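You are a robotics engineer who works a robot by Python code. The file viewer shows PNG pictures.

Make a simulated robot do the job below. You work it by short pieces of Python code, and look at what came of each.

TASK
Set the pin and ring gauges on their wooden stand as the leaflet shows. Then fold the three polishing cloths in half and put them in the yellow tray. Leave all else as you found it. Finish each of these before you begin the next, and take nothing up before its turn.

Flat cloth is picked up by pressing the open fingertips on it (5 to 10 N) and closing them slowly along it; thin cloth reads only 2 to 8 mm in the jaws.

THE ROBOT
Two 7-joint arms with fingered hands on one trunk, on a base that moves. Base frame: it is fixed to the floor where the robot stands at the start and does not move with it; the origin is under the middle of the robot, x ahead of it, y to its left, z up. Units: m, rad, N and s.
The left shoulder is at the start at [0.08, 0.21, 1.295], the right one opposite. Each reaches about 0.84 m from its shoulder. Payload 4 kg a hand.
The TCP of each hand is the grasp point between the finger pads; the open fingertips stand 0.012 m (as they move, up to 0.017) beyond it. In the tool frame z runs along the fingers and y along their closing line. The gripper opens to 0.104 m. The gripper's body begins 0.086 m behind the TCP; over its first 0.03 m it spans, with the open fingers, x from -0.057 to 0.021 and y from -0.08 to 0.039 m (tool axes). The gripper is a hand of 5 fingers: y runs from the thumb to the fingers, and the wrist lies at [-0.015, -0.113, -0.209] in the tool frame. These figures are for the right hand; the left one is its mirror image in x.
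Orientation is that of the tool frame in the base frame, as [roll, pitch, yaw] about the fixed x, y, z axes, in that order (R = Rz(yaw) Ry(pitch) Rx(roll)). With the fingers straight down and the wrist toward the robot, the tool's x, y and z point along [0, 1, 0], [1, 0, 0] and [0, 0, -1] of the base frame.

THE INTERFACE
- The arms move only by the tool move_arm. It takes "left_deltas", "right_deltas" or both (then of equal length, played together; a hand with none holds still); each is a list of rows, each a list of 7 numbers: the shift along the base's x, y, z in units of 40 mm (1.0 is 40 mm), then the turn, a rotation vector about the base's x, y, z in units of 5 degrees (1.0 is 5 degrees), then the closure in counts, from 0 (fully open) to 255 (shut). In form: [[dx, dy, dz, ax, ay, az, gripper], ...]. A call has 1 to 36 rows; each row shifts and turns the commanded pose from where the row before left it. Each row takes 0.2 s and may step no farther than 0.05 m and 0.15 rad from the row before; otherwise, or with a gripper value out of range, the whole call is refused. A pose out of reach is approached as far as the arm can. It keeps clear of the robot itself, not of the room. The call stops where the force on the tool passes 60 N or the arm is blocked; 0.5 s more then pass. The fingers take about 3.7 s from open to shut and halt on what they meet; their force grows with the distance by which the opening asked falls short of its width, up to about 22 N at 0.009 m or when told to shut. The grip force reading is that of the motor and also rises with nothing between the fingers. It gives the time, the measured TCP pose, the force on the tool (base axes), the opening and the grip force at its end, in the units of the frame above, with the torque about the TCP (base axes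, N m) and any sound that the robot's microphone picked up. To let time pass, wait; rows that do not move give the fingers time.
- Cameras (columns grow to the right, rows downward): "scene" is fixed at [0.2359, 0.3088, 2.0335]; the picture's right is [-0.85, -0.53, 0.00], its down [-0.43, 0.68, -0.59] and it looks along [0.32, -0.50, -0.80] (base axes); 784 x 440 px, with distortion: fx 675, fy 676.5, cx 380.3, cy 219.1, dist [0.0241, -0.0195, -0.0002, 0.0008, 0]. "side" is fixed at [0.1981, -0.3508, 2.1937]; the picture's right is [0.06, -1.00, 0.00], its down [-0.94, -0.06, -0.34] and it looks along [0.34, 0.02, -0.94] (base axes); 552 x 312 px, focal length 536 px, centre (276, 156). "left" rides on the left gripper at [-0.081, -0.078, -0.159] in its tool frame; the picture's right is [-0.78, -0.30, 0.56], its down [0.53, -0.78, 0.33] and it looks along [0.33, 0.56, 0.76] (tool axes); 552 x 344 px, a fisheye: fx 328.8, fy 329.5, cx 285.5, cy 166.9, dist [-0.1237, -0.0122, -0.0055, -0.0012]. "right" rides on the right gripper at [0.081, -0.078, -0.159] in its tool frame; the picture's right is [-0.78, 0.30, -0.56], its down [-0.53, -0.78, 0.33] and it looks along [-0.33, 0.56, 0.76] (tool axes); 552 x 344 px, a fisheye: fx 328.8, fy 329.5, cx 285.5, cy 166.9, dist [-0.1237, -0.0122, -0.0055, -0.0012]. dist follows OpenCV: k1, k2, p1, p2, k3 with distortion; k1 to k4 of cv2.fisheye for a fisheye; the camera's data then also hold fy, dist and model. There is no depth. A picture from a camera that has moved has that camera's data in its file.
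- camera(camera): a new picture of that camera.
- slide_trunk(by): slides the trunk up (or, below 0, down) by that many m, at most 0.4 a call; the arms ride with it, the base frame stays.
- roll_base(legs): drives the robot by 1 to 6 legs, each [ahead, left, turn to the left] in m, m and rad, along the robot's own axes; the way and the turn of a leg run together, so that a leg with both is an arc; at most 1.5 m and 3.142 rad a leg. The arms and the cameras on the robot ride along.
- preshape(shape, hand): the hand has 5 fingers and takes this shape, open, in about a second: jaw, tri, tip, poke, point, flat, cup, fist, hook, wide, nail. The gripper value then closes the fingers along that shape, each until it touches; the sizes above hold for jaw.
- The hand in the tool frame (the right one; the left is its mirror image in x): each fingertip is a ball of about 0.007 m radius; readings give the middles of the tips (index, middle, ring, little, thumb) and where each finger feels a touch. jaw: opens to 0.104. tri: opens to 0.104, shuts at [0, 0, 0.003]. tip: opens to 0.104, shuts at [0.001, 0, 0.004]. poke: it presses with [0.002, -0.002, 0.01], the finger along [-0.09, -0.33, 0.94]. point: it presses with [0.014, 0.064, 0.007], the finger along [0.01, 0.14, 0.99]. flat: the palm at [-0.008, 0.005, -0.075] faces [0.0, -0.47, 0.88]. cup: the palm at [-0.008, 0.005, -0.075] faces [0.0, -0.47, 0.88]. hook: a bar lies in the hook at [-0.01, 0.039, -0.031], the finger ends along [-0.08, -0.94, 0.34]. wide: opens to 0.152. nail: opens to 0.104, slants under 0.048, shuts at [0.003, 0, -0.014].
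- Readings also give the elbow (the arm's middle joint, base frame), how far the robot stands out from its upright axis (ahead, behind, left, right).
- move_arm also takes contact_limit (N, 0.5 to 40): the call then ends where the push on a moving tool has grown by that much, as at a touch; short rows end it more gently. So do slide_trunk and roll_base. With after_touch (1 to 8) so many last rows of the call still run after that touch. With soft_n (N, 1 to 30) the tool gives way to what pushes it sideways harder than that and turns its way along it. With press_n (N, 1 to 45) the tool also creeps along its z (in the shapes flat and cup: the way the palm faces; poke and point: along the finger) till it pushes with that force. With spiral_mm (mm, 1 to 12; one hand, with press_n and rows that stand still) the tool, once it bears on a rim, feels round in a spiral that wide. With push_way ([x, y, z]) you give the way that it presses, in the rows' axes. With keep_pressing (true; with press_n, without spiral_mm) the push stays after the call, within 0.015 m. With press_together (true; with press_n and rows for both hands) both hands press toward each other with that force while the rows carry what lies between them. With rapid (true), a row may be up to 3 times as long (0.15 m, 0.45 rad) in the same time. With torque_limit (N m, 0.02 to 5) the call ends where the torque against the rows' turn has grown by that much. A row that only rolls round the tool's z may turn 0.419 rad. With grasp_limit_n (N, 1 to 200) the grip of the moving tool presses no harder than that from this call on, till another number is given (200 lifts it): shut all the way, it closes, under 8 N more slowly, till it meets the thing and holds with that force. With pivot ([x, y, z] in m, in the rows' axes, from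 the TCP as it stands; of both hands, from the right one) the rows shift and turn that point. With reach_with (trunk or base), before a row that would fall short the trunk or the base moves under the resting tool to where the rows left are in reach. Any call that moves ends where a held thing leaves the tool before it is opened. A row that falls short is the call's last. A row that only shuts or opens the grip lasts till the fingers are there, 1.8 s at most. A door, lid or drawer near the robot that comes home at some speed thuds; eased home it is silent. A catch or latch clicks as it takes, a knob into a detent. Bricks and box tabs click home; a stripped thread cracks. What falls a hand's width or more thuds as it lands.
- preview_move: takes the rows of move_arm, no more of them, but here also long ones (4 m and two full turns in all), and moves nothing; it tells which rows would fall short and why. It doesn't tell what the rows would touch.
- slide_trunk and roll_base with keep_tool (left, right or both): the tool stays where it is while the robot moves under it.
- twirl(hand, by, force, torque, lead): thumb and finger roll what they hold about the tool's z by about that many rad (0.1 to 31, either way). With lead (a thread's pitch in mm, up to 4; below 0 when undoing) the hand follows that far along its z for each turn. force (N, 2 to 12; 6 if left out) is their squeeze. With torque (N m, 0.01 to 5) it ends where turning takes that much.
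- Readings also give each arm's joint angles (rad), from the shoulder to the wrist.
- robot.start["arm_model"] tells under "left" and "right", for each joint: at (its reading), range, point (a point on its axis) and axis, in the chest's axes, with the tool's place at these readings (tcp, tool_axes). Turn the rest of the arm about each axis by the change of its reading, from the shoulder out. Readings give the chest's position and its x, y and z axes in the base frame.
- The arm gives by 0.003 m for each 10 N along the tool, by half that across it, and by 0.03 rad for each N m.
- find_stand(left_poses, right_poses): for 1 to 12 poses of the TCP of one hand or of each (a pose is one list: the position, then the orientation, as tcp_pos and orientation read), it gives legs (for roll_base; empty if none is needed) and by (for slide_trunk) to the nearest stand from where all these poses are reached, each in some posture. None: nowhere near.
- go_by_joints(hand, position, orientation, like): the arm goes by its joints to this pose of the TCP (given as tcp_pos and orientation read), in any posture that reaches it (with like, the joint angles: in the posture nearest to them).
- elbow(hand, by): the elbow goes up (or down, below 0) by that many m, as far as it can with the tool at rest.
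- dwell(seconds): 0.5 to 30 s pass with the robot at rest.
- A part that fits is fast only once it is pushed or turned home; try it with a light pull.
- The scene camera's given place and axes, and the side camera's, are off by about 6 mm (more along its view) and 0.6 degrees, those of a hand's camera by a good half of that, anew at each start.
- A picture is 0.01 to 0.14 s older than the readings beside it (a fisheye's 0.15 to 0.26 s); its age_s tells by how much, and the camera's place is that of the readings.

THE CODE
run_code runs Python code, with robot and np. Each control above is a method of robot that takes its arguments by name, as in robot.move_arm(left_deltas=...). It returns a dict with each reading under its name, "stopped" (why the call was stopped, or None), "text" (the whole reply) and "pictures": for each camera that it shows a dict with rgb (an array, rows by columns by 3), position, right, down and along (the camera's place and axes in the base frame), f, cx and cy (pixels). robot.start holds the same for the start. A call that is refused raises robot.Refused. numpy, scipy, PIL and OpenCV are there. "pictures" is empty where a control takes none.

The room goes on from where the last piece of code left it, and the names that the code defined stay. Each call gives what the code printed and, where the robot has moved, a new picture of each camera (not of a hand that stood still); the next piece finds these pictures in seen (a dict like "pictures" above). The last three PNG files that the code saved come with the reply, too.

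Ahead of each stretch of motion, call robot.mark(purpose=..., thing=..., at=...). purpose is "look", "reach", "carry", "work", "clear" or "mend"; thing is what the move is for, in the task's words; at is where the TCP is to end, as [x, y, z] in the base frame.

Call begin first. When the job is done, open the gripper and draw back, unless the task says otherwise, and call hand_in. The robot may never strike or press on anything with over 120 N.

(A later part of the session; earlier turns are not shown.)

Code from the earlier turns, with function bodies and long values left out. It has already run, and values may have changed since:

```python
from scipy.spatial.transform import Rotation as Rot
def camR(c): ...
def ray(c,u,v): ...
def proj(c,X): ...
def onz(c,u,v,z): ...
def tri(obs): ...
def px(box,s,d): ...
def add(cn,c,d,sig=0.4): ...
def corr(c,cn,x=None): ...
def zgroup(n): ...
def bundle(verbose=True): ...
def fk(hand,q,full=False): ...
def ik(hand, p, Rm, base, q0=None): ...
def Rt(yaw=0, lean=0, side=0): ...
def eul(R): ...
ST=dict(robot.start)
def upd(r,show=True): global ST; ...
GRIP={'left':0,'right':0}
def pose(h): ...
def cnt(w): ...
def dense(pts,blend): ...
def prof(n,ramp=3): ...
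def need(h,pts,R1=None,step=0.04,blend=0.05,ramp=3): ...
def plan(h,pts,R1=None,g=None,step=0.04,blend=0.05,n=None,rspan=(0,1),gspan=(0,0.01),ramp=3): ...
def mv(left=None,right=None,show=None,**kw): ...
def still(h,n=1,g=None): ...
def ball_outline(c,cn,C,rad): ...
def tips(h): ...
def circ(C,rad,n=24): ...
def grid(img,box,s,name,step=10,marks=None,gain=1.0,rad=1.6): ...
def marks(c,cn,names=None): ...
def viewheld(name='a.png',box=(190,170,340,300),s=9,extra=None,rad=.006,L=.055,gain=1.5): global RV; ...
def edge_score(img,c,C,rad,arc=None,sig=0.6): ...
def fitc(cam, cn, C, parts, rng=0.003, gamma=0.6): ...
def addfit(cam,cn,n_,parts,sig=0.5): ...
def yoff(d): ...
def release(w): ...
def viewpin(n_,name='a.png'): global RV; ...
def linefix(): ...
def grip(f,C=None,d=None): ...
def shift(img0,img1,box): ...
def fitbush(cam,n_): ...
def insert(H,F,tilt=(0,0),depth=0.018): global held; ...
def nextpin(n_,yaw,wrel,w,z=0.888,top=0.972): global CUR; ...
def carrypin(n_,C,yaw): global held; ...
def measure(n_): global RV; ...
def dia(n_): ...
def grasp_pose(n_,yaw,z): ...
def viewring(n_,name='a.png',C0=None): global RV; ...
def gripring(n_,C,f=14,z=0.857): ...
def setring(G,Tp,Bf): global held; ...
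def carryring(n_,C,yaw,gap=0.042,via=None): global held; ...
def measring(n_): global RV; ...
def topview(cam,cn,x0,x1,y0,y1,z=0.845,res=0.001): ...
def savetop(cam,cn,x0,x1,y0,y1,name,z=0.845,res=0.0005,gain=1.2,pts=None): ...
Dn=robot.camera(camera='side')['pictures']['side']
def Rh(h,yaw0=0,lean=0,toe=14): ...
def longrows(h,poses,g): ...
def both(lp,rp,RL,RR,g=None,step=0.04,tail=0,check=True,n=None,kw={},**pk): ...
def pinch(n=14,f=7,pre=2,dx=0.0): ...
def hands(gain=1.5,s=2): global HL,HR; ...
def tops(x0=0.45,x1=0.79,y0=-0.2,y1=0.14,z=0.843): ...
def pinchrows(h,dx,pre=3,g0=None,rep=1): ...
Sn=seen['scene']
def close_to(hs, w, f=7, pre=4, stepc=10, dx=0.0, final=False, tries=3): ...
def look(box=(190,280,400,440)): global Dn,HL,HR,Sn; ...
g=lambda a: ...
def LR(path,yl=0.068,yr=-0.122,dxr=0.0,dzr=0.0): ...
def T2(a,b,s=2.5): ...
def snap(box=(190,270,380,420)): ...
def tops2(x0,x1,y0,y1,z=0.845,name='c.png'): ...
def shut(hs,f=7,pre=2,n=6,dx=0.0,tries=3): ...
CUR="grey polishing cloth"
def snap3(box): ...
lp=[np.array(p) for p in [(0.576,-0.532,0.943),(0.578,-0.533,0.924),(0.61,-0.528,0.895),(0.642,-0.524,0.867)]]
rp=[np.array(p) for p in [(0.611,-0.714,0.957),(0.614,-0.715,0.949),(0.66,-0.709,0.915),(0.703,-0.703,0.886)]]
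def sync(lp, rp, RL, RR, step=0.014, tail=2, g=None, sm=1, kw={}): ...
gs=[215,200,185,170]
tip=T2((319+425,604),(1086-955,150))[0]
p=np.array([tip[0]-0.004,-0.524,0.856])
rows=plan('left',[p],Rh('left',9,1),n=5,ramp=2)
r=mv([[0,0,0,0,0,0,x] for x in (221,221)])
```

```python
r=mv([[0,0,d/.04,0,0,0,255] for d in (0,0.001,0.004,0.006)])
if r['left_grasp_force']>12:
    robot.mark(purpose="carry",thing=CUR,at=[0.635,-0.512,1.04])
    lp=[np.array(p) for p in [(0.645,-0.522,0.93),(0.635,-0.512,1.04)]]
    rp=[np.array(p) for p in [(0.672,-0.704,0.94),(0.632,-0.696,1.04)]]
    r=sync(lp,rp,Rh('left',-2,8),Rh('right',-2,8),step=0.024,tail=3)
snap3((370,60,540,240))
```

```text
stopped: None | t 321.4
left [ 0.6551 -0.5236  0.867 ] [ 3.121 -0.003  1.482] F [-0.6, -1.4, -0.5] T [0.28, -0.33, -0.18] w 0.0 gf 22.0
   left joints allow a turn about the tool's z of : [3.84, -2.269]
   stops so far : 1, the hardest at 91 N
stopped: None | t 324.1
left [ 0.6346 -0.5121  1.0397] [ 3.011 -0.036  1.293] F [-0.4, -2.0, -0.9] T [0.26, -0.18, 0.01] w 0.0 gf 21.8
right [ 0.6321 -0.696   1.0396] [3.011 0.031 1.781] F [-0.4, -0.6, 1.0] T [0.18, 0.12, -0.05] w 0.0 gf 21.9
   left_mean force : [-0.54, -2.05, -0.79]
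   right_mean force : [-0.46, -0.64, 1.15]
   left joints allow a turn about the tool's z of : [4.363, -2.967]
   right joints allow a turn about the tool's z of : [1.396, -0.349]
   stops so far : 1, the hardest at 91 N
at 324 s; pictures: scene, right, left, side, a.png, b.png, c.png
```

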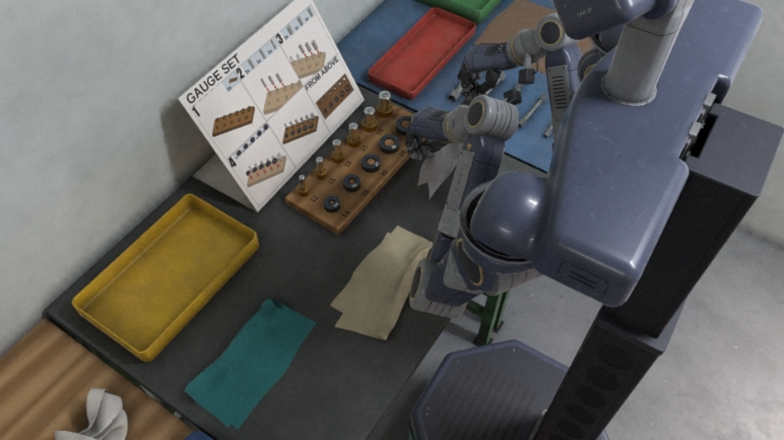

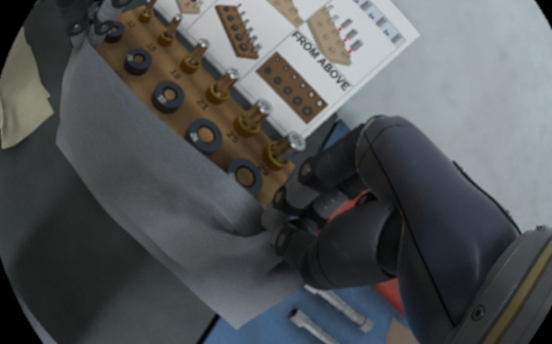

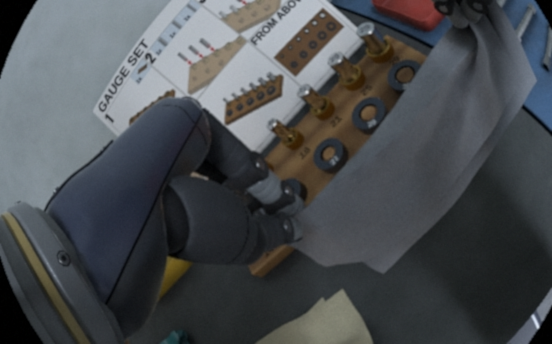

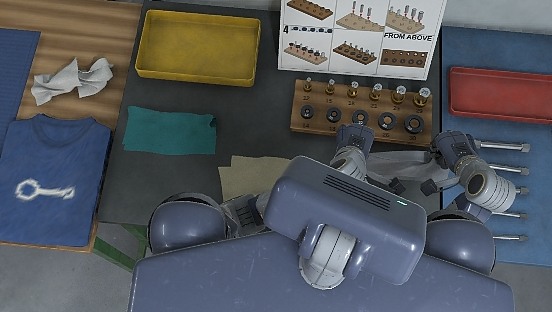

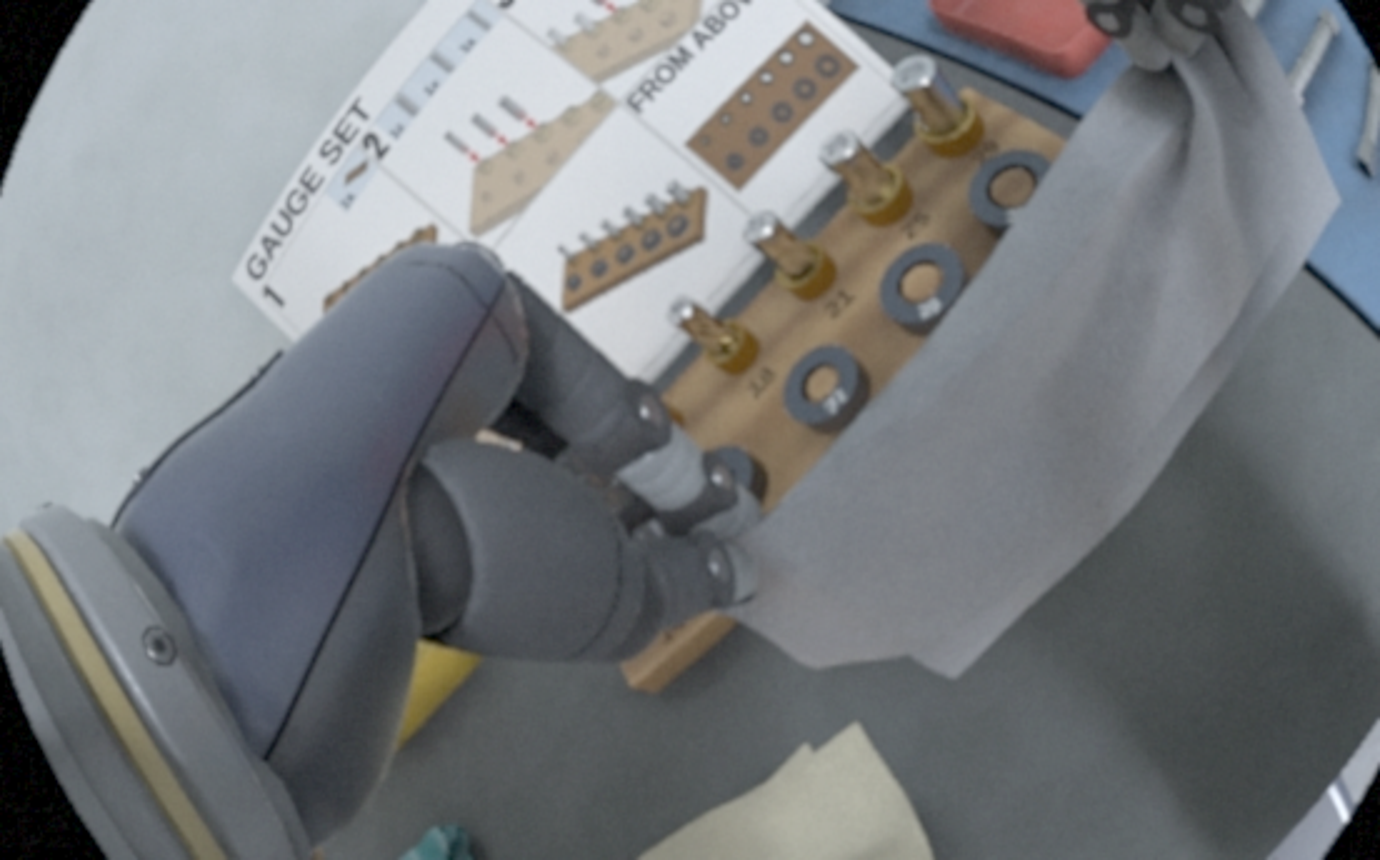

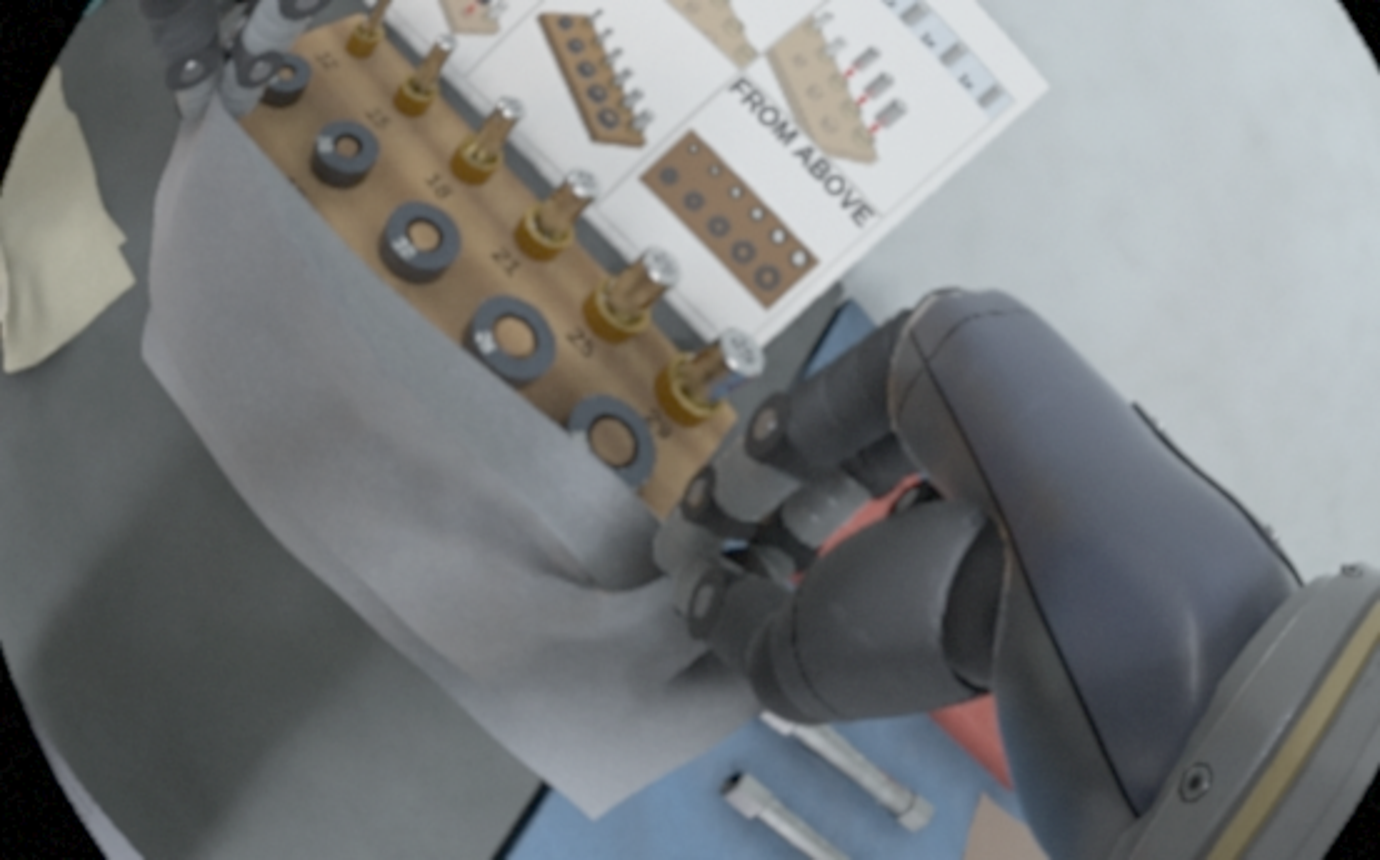

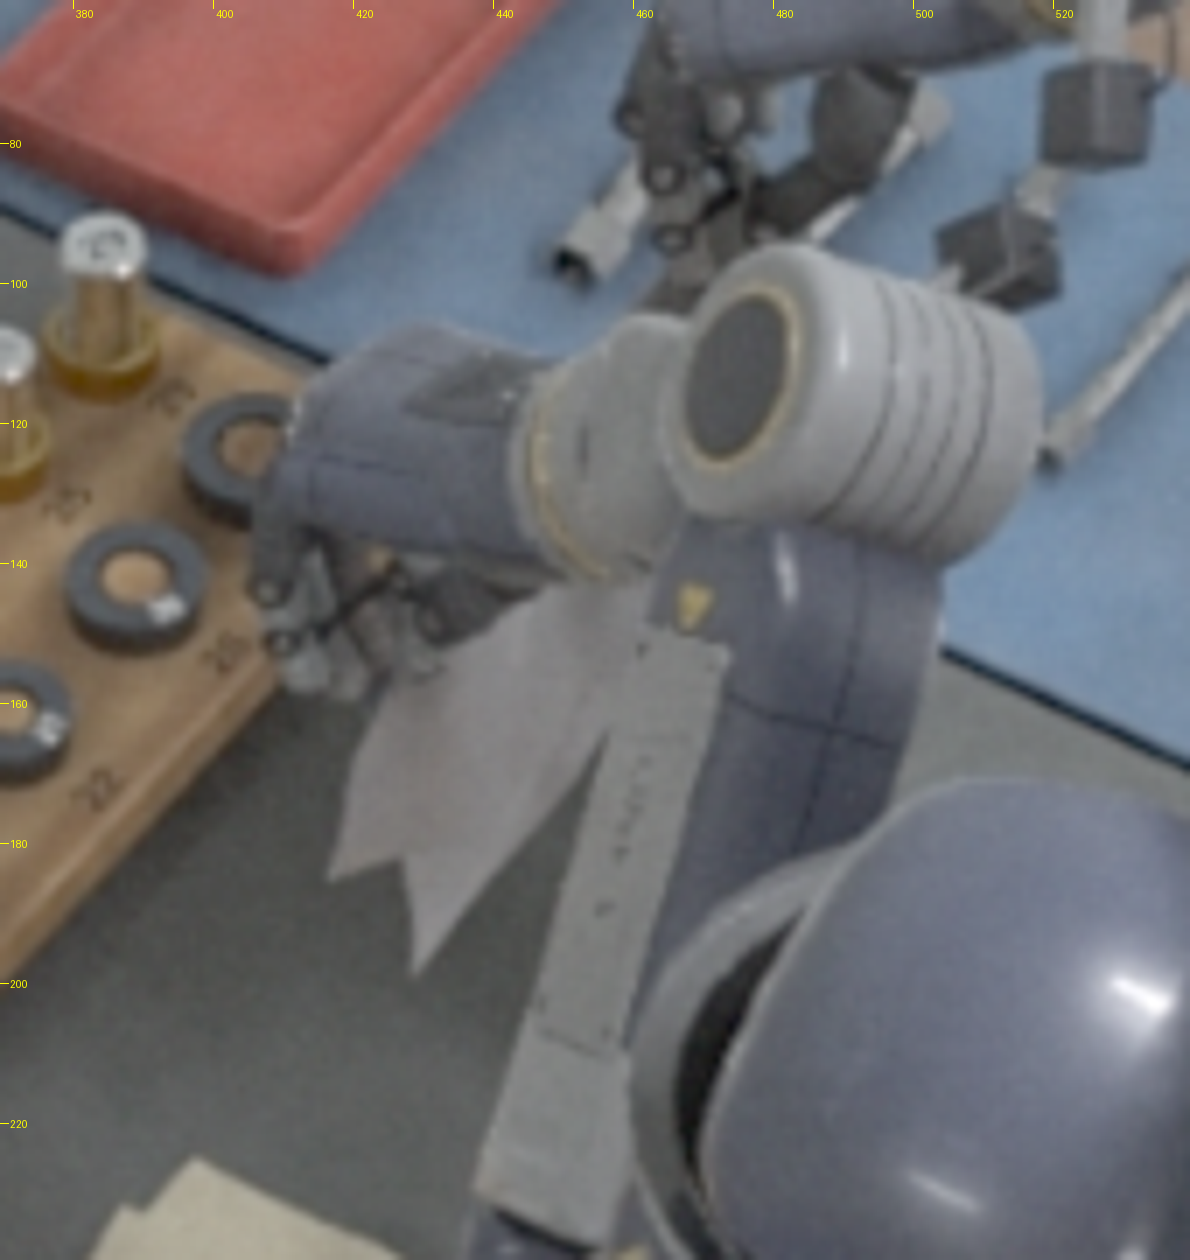

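```python
cS=corr(Sn,'scene'); cL=corr(HL,'left'); cR=corr(HR,'right')
f=lambda p:((p[0]+.5)/2.5-.5,(p[1]+.5)/2.5-.5)
print('NL',tri([(cL,*f((815,668))),(cS,416.6,185.3)]),T2((815,668),(160,195)))
print('FL',T2((955,680),(143,352)),tri([(cL,*f((955,680))),(cS,428.6,198.7)]))
print('FR',T2((1340,203),(595,820)))
print(np.round(tips('left'),3))
grid(HR['rgb'],(100,170,330,344),6,'a.png',gain=1.8,step=10)
grid(HL['rgb'],(420,0,552,200),6,'b.png',gain=1.8,step=10)
grid(HL['rgb'],(280,170,460,290),7,'c.png',gain=1.8,step=10)
```

```text
NL (array([ 0.6399, -0.483 ,  0.9539]), array([0.98, 0.42])) (array([ 0.6378, -0.4851,  0.9615]), array([3.24, 2.96]))
FL (array([ 0.6232, -0.5048,  0.896 ]), array([0.11, 0.1 ])) (array([ 0.6216, -0.5054,  0.8986]), array([0.36, 0.16]))
FR (array([ 0.6021, -0.7557,  0.9228]), array([0.62, 0.74]))
[[ 0.639 -0.519  1.035]
 [ 0.641 -0.503  1.037]
 [ 0.642 -0.485  1.04 ]
 [ 0.646 -0.471  1.054]
 [ 0.631 -0.511  1.035]]
at 324 s; pictures: a.png, b.png, c.png
```

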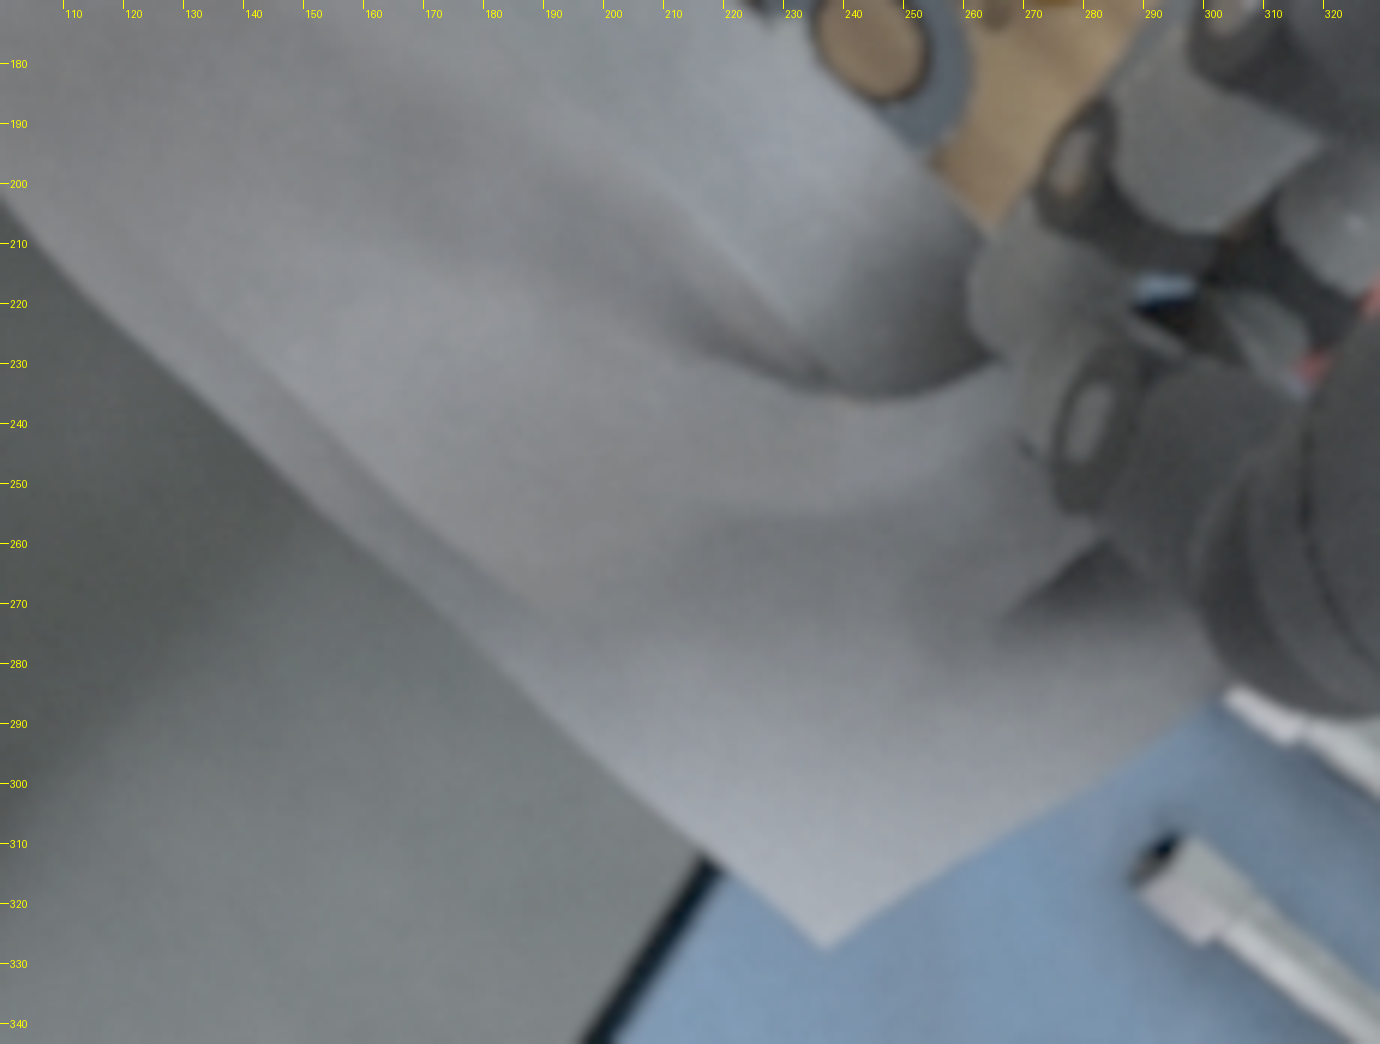

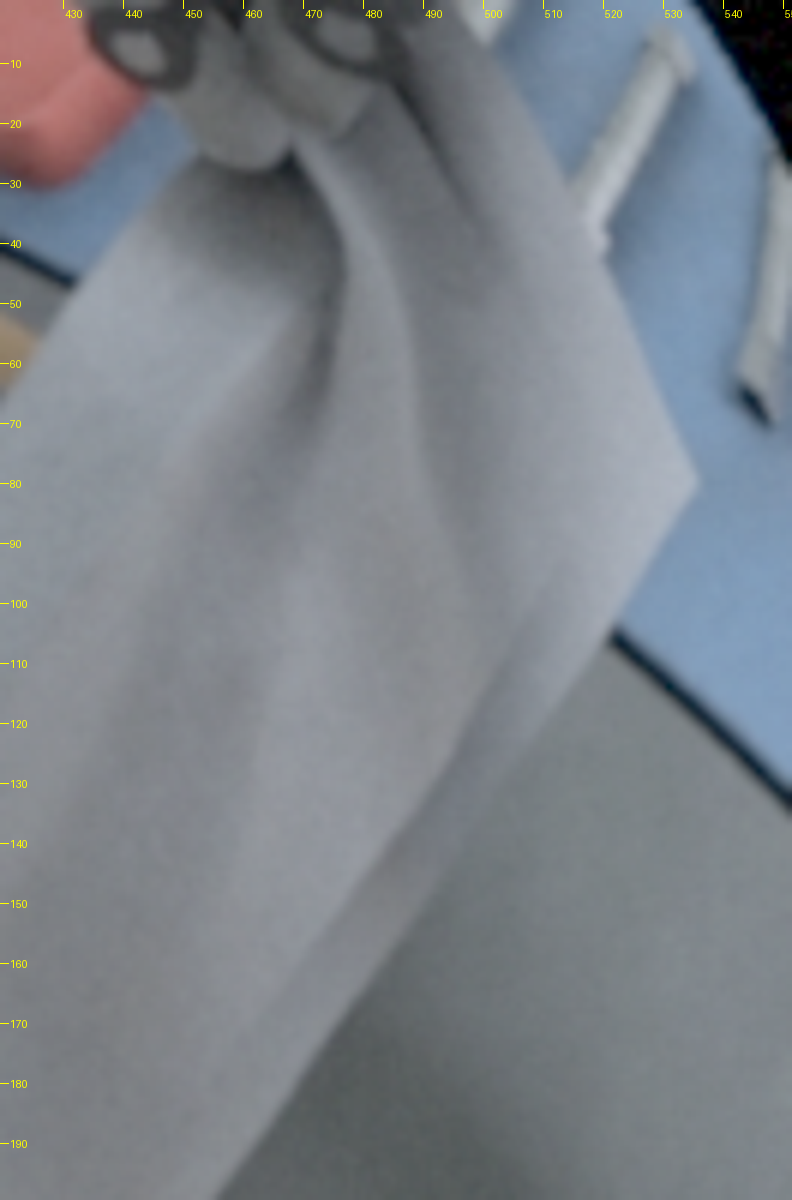

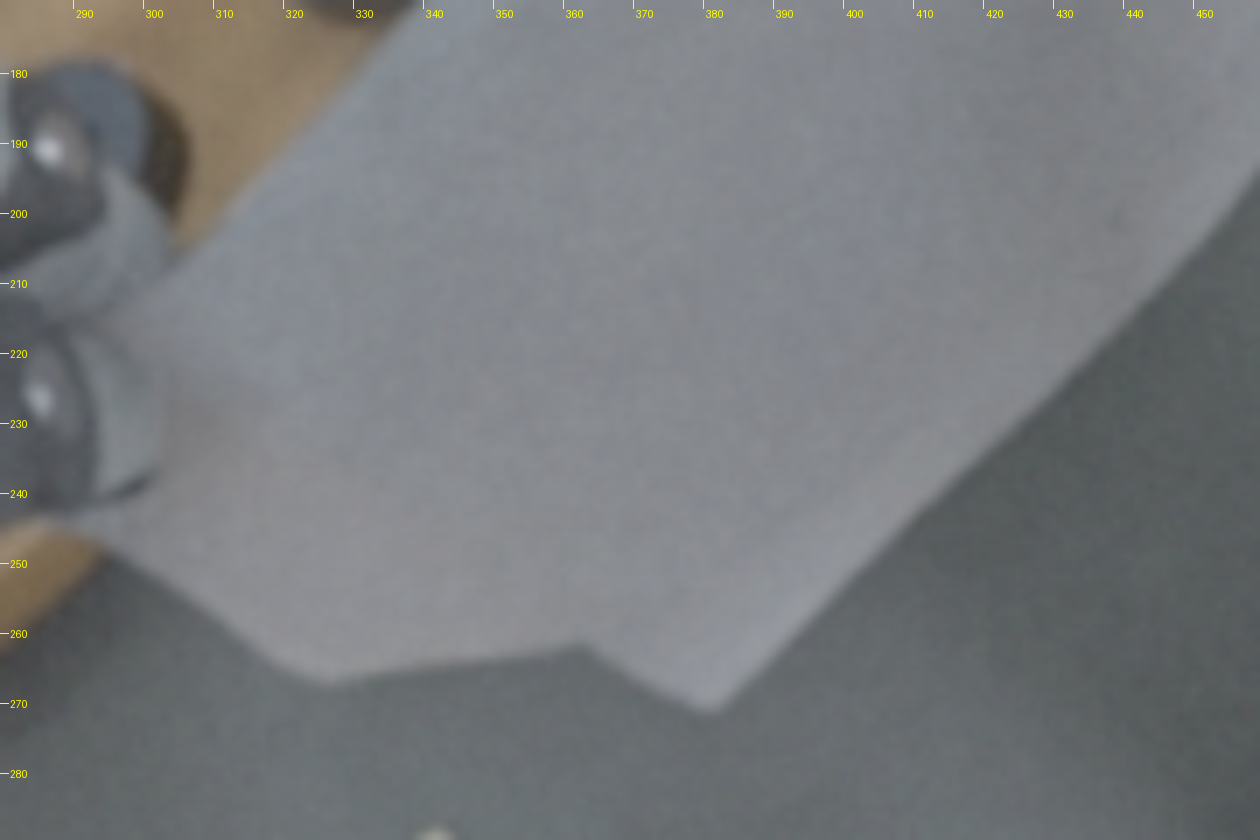

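```python
robot.mark(purpose="carry",thing=CUR,at=[0.945,0.026,1.02])
r=upd(robot.roll_base(legs=[[0,0.232,0]]),True)
print(r['robot x, y, heading'])
for lean in (12,18,24):
  for h,ps in (('left',[(0.94,0.026,1.02),(0.95,0.026,0.95),(1.045,0.022,0.875)]),('right',[(0.935,-0.157,1.0),(0.95,-0.157,0.95),(1.05,-0.16,0.875)])):
    t=robot.preview_move(**{h+'_deltas':longrows(h,[(np.array(p),Rh(h,-2.2,lean)) for p in ps],255)})['text']
    print(lean,h,t[:260].replace('\n',' | '))
```

```text
stopped: None | t 326.7
left [ 0.6363 -0.2797  1.0396] [ 3.011 -0.035  1.294] F [0.1, -1.4, 0.5] T [0.16, 0.09, 0.19] w 0.0 gf 21.8
right [ 0.6339 -0.4633  1.0403] [3.009 0.033 1.783] F [1.1, -0.3, 1.5] T [0.14, 0.25, 0.0] w 0.0 gf 22.2
   stops so far : 1, the hardest at 91 N
[0.2823, -0.1808, -0.006]
12 left every row is in reach | left fingertips at the last pose, as now bent (base frame): [[1.049, 0.014, 0.871], [1.051, 0.03, 0.872], [1.053, 0.048, 0.876], [1.056, 0.062, 0.889], [1.041, 0.024, 0.87]]
12 right right hand would fall short: row 3 (row 3: the arm would meet the other arm; short by 0.051 m and 0.0 rad; the last pose is in reach with the trunk moved by -0.1 m; with reach_with the robot looks for a place from which the rows are in reach) | right fingertips 
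18 left every row is in reach | left fingertips at the last pose, as now bent (base frame): [[1.049, 0.014, 0.871], [1.052, 0.03, 0.873], [1.052, 0.048, 0.877], [1.054, 0.062, 0.89], [1.042, 0.024, 0.87]]
18 right right hand would fall short: row 1, 3 (row 1: the arm would meet the other arm; short by 0.132 m and 0.052 rad; the last pose is in reach with the trunk moved by -0.1 m; with reach_with the robot looks for a place from which the rows are in reach) | right finger
24 left every row is in reach | left fingertips at the last pose, as now bent (base frame): [[1.05, 0.014, 0.872], [1.052, 0.03, 0.873], [1.052, 0.048, 0.878], [1.053, 0.062, 0.891], [1.042, 0.024, 0.869]]
24 right right hand would fall short: row 1, 3 (row 1: the arm would meet the other arm; short by 0.156 m and 0.087 rad; the last pose is in reach with the trunk moved by -0.15 m; with reach_with the robot looks for a place from which the rows are in reach) | right finge
at 327 s; pictures: scene, right, left, side
```

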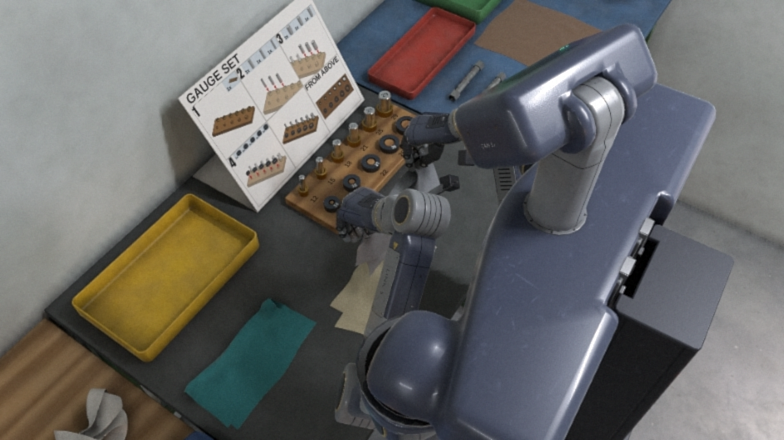

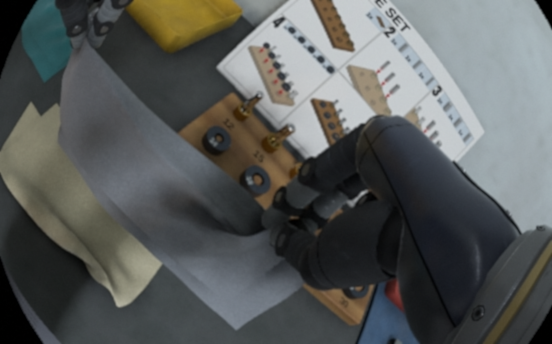

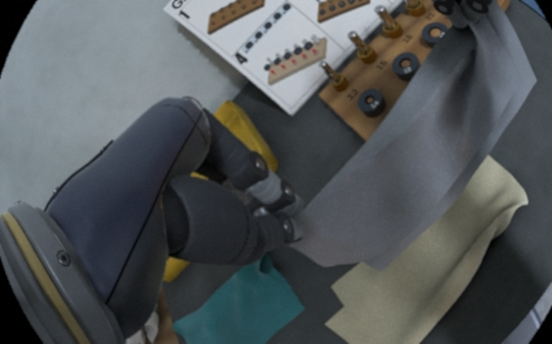

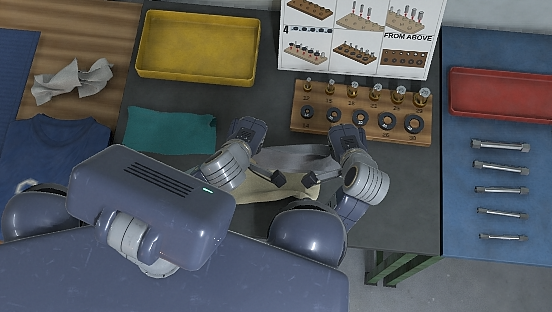

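```python
def prev2(ls,rs,lean,yaw=-2.2):
    t=robot.preview_move(left_deltas=longrows('left',[(np.array(p),Rh('left',yaw,lean)) for p in ls],255),right_deltas=longrows('right',[(np.array(p),Rh('right',yaw,lean)) for p in rs],255))['text']
    return t.split('fingertips')[0][:330].replace('\n',' | ')
for lean in (8,12,16,20,24):
    print(lean,prev2([(0.75,-0.05,1.04),(0.94,0.026,1.02),(0.95,0.026,0.95),(1.045,0.022,0.875)],[(0.75,-0.234,1.04),(0.935,-0.157,1.0),(0.95,-0.157,0.95),(1.055,-0.16,0.875)],lean))
savetop(seen['side'] if 'side' in seen else Dn,'side',0.84,1.13,-0.3,0.13,'a.png',z=0.888,res=0.0005)
savetop(seen['scene'],'scene',0.84,1.13,-0.3,0.13,'b.png',z=0.85,res=0.0005)
```

```text
8 right hand would fall short: row 4 (row 4: joint 4 at its end (1 is at the shoulder); short by 0.036 m and 0.0 rad; the last pose is in reach with the trunk moved by -0.15 m; with reach_with the robot looks for a place from which the rows are in reach) | left 
12 right hand would fall short: row 4 (row 4: joint 4 at its end (1 is at the shoulder); short by 0.027 m and 0.0 rad; the last pose is in reach with the trunk moved by -0.1 m; with reach_with the robot looks for a place from which the rows are in reach) | left 
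16 right hand would fall short: row 4 (row 4: joint 4 at its end (1 is at the shoulder); short by 0.02 m and 0.0 rad; the last pose is in reach with the trunk moved by -0.1 m; with reach_with the robot looks for a place from which the rows are in reach) | left 
20 right hand would fall short: row 4 (row 4: joint 4 at its end (1 is at the shoulder); short by 0.015 m and 0.0 rad; the last pose is in reach with the trunk moved by -0.1 m; with reach_with the robot looks for a place from which the rows are in reach) | left 
24 right hand would fall short: row 4 (row 4: joint 4 at its end (1 is at the shoulder); short by 0.011 m and 0.0 rad; the last pose is in reach with the trunk moved by -0.2 m; with reach_with the robot looks for a place from which the rows are in reach) | left
at 327 s; pictures: scene, side, a.png, b.png
```

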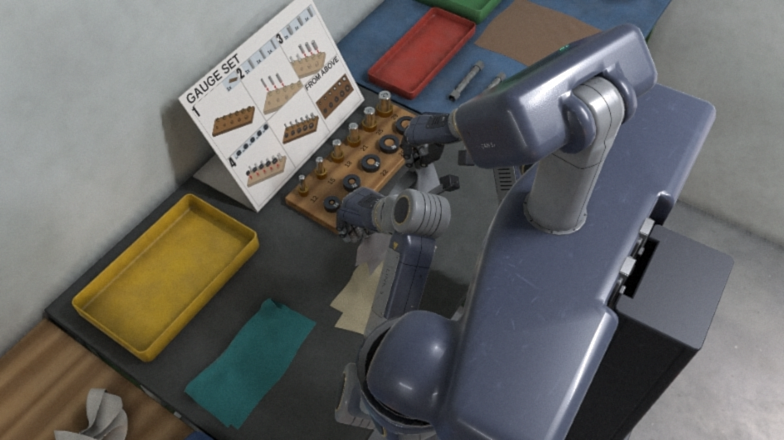

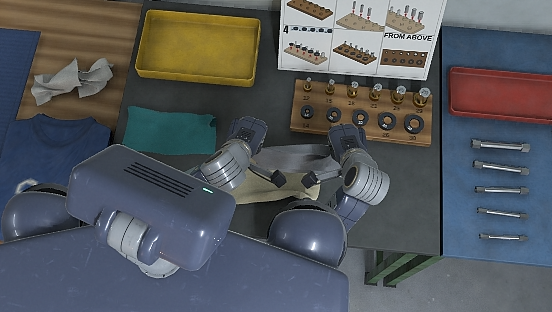

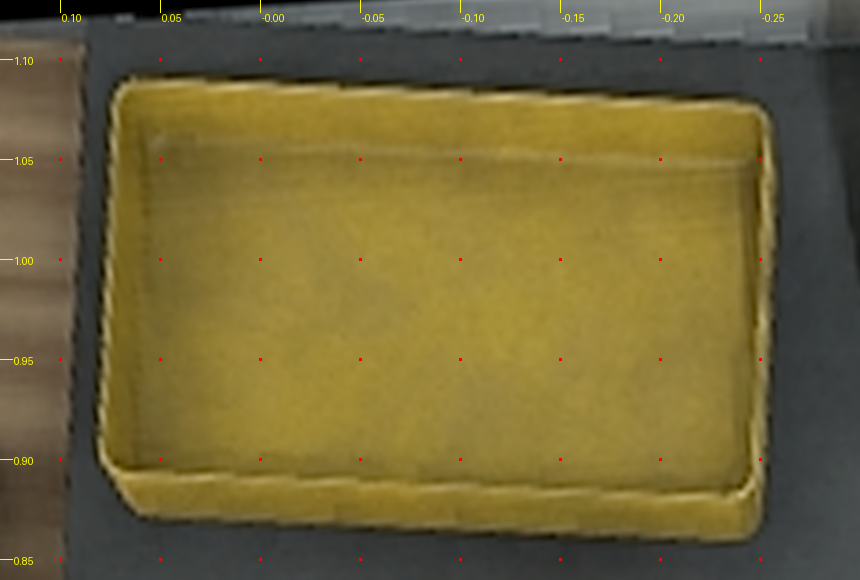

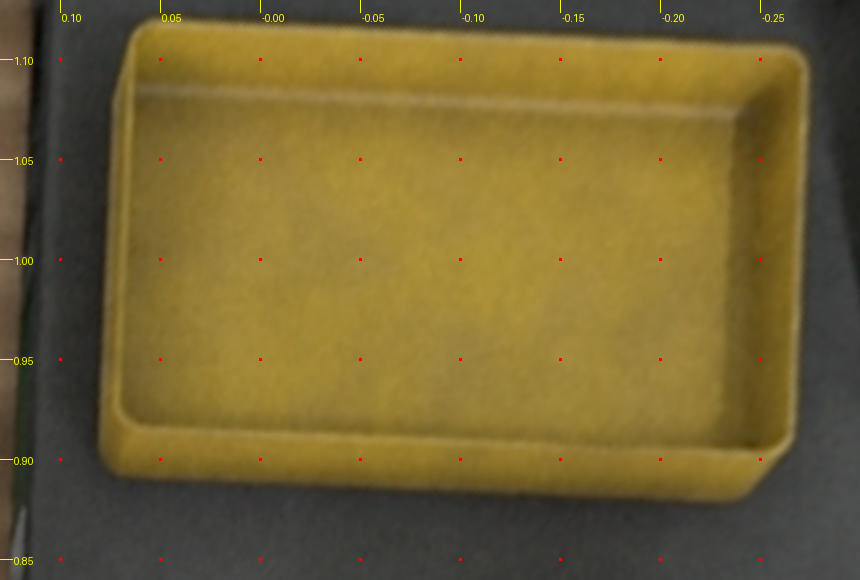

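```python
for h,p in (('left',(1.04,0.004,0.872)),('right',(1.045,-0.178,0.872))):
    q,e,el=ik(h,np.array(p),Rh(h,-2.2,16),(0.282,-0.181,-0.006,1.215),ST[h+'_joint angles']); print(h,np.round(q,2),round(e,4),np.round(el,3))
robot.mark(purpose="carry",thing=CUR,at=[0.94,0.008,1.02])
lp=[np.array([0.76,-0.11,1.085]),np.array([0.94,0.008,1.10])]
rp=[np.array([0.755,-0.293,1.075]),np.array([0.933,-0.174,1.08])]
r=both(lp,rp,Rh('left',-2.2,16),Rh('right',-2.2,16),step=0.032,tail=2,blend=0.1,ramp=5)
if r is not None:
    r=upd(robot.slide_trunk(by=-0.08),True)
    snap3((60,170,280,380))
```

```text
left [ 0.14  0.91 -0.25  0.71  0.44 -0.71 -0.39] 0.0 [0.583 0.065 1.015]
right [-0.34  1.07  0.07  0.4  -0.3  -0.57  0.23] 0.0 [ 0.597 -0.305  1.054]
stopped: None | t 332.0
left [0.9401 0.007  1.0997] [ 2.87  -0.067  1.295] F [-1.0, -3.1, -0.3] T [0.39, -0.1, 0.34] w 0.0 gf 22.4
right [ 0.9326 -0.175   1.0793] [2.869 0.067 1.767] F [1.4, -1.2, -0.5] T [0.31, 0.07, 0.02] w 0.0 gf 22.3
   left_mean force : [-1.18, -3.25, -0.38]
   right_mean force : [1.52, -0.75, -0.35]
   left joints allow a turn about the tool's z of : [1.92, -2.618]
   right joints allow a turn about the tool's z of : [1.745, -1.92]
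   stops so far : 1, the hardest at 91 N
stopped: None | t 333.6
left [0.9402 0.0068 1.0207] [ 2.869 -0.067  1.295] F [0.6, -0.2, 0.6] T [-0.01, -0.15, 0.02] w 0.0 gf 22.0
right [ 0.9321 -0.1749  1.    ] [2.867 0.067 1.766] F [0.4, 0.0, -0.1] T [0.17, -0.03, 0.01] w 0.0 gf 22.4
   stops so far : 1, the hardest at 91 N
at 334 s; pictures: scene, right, left, side, a.png, b.png, c.png
```

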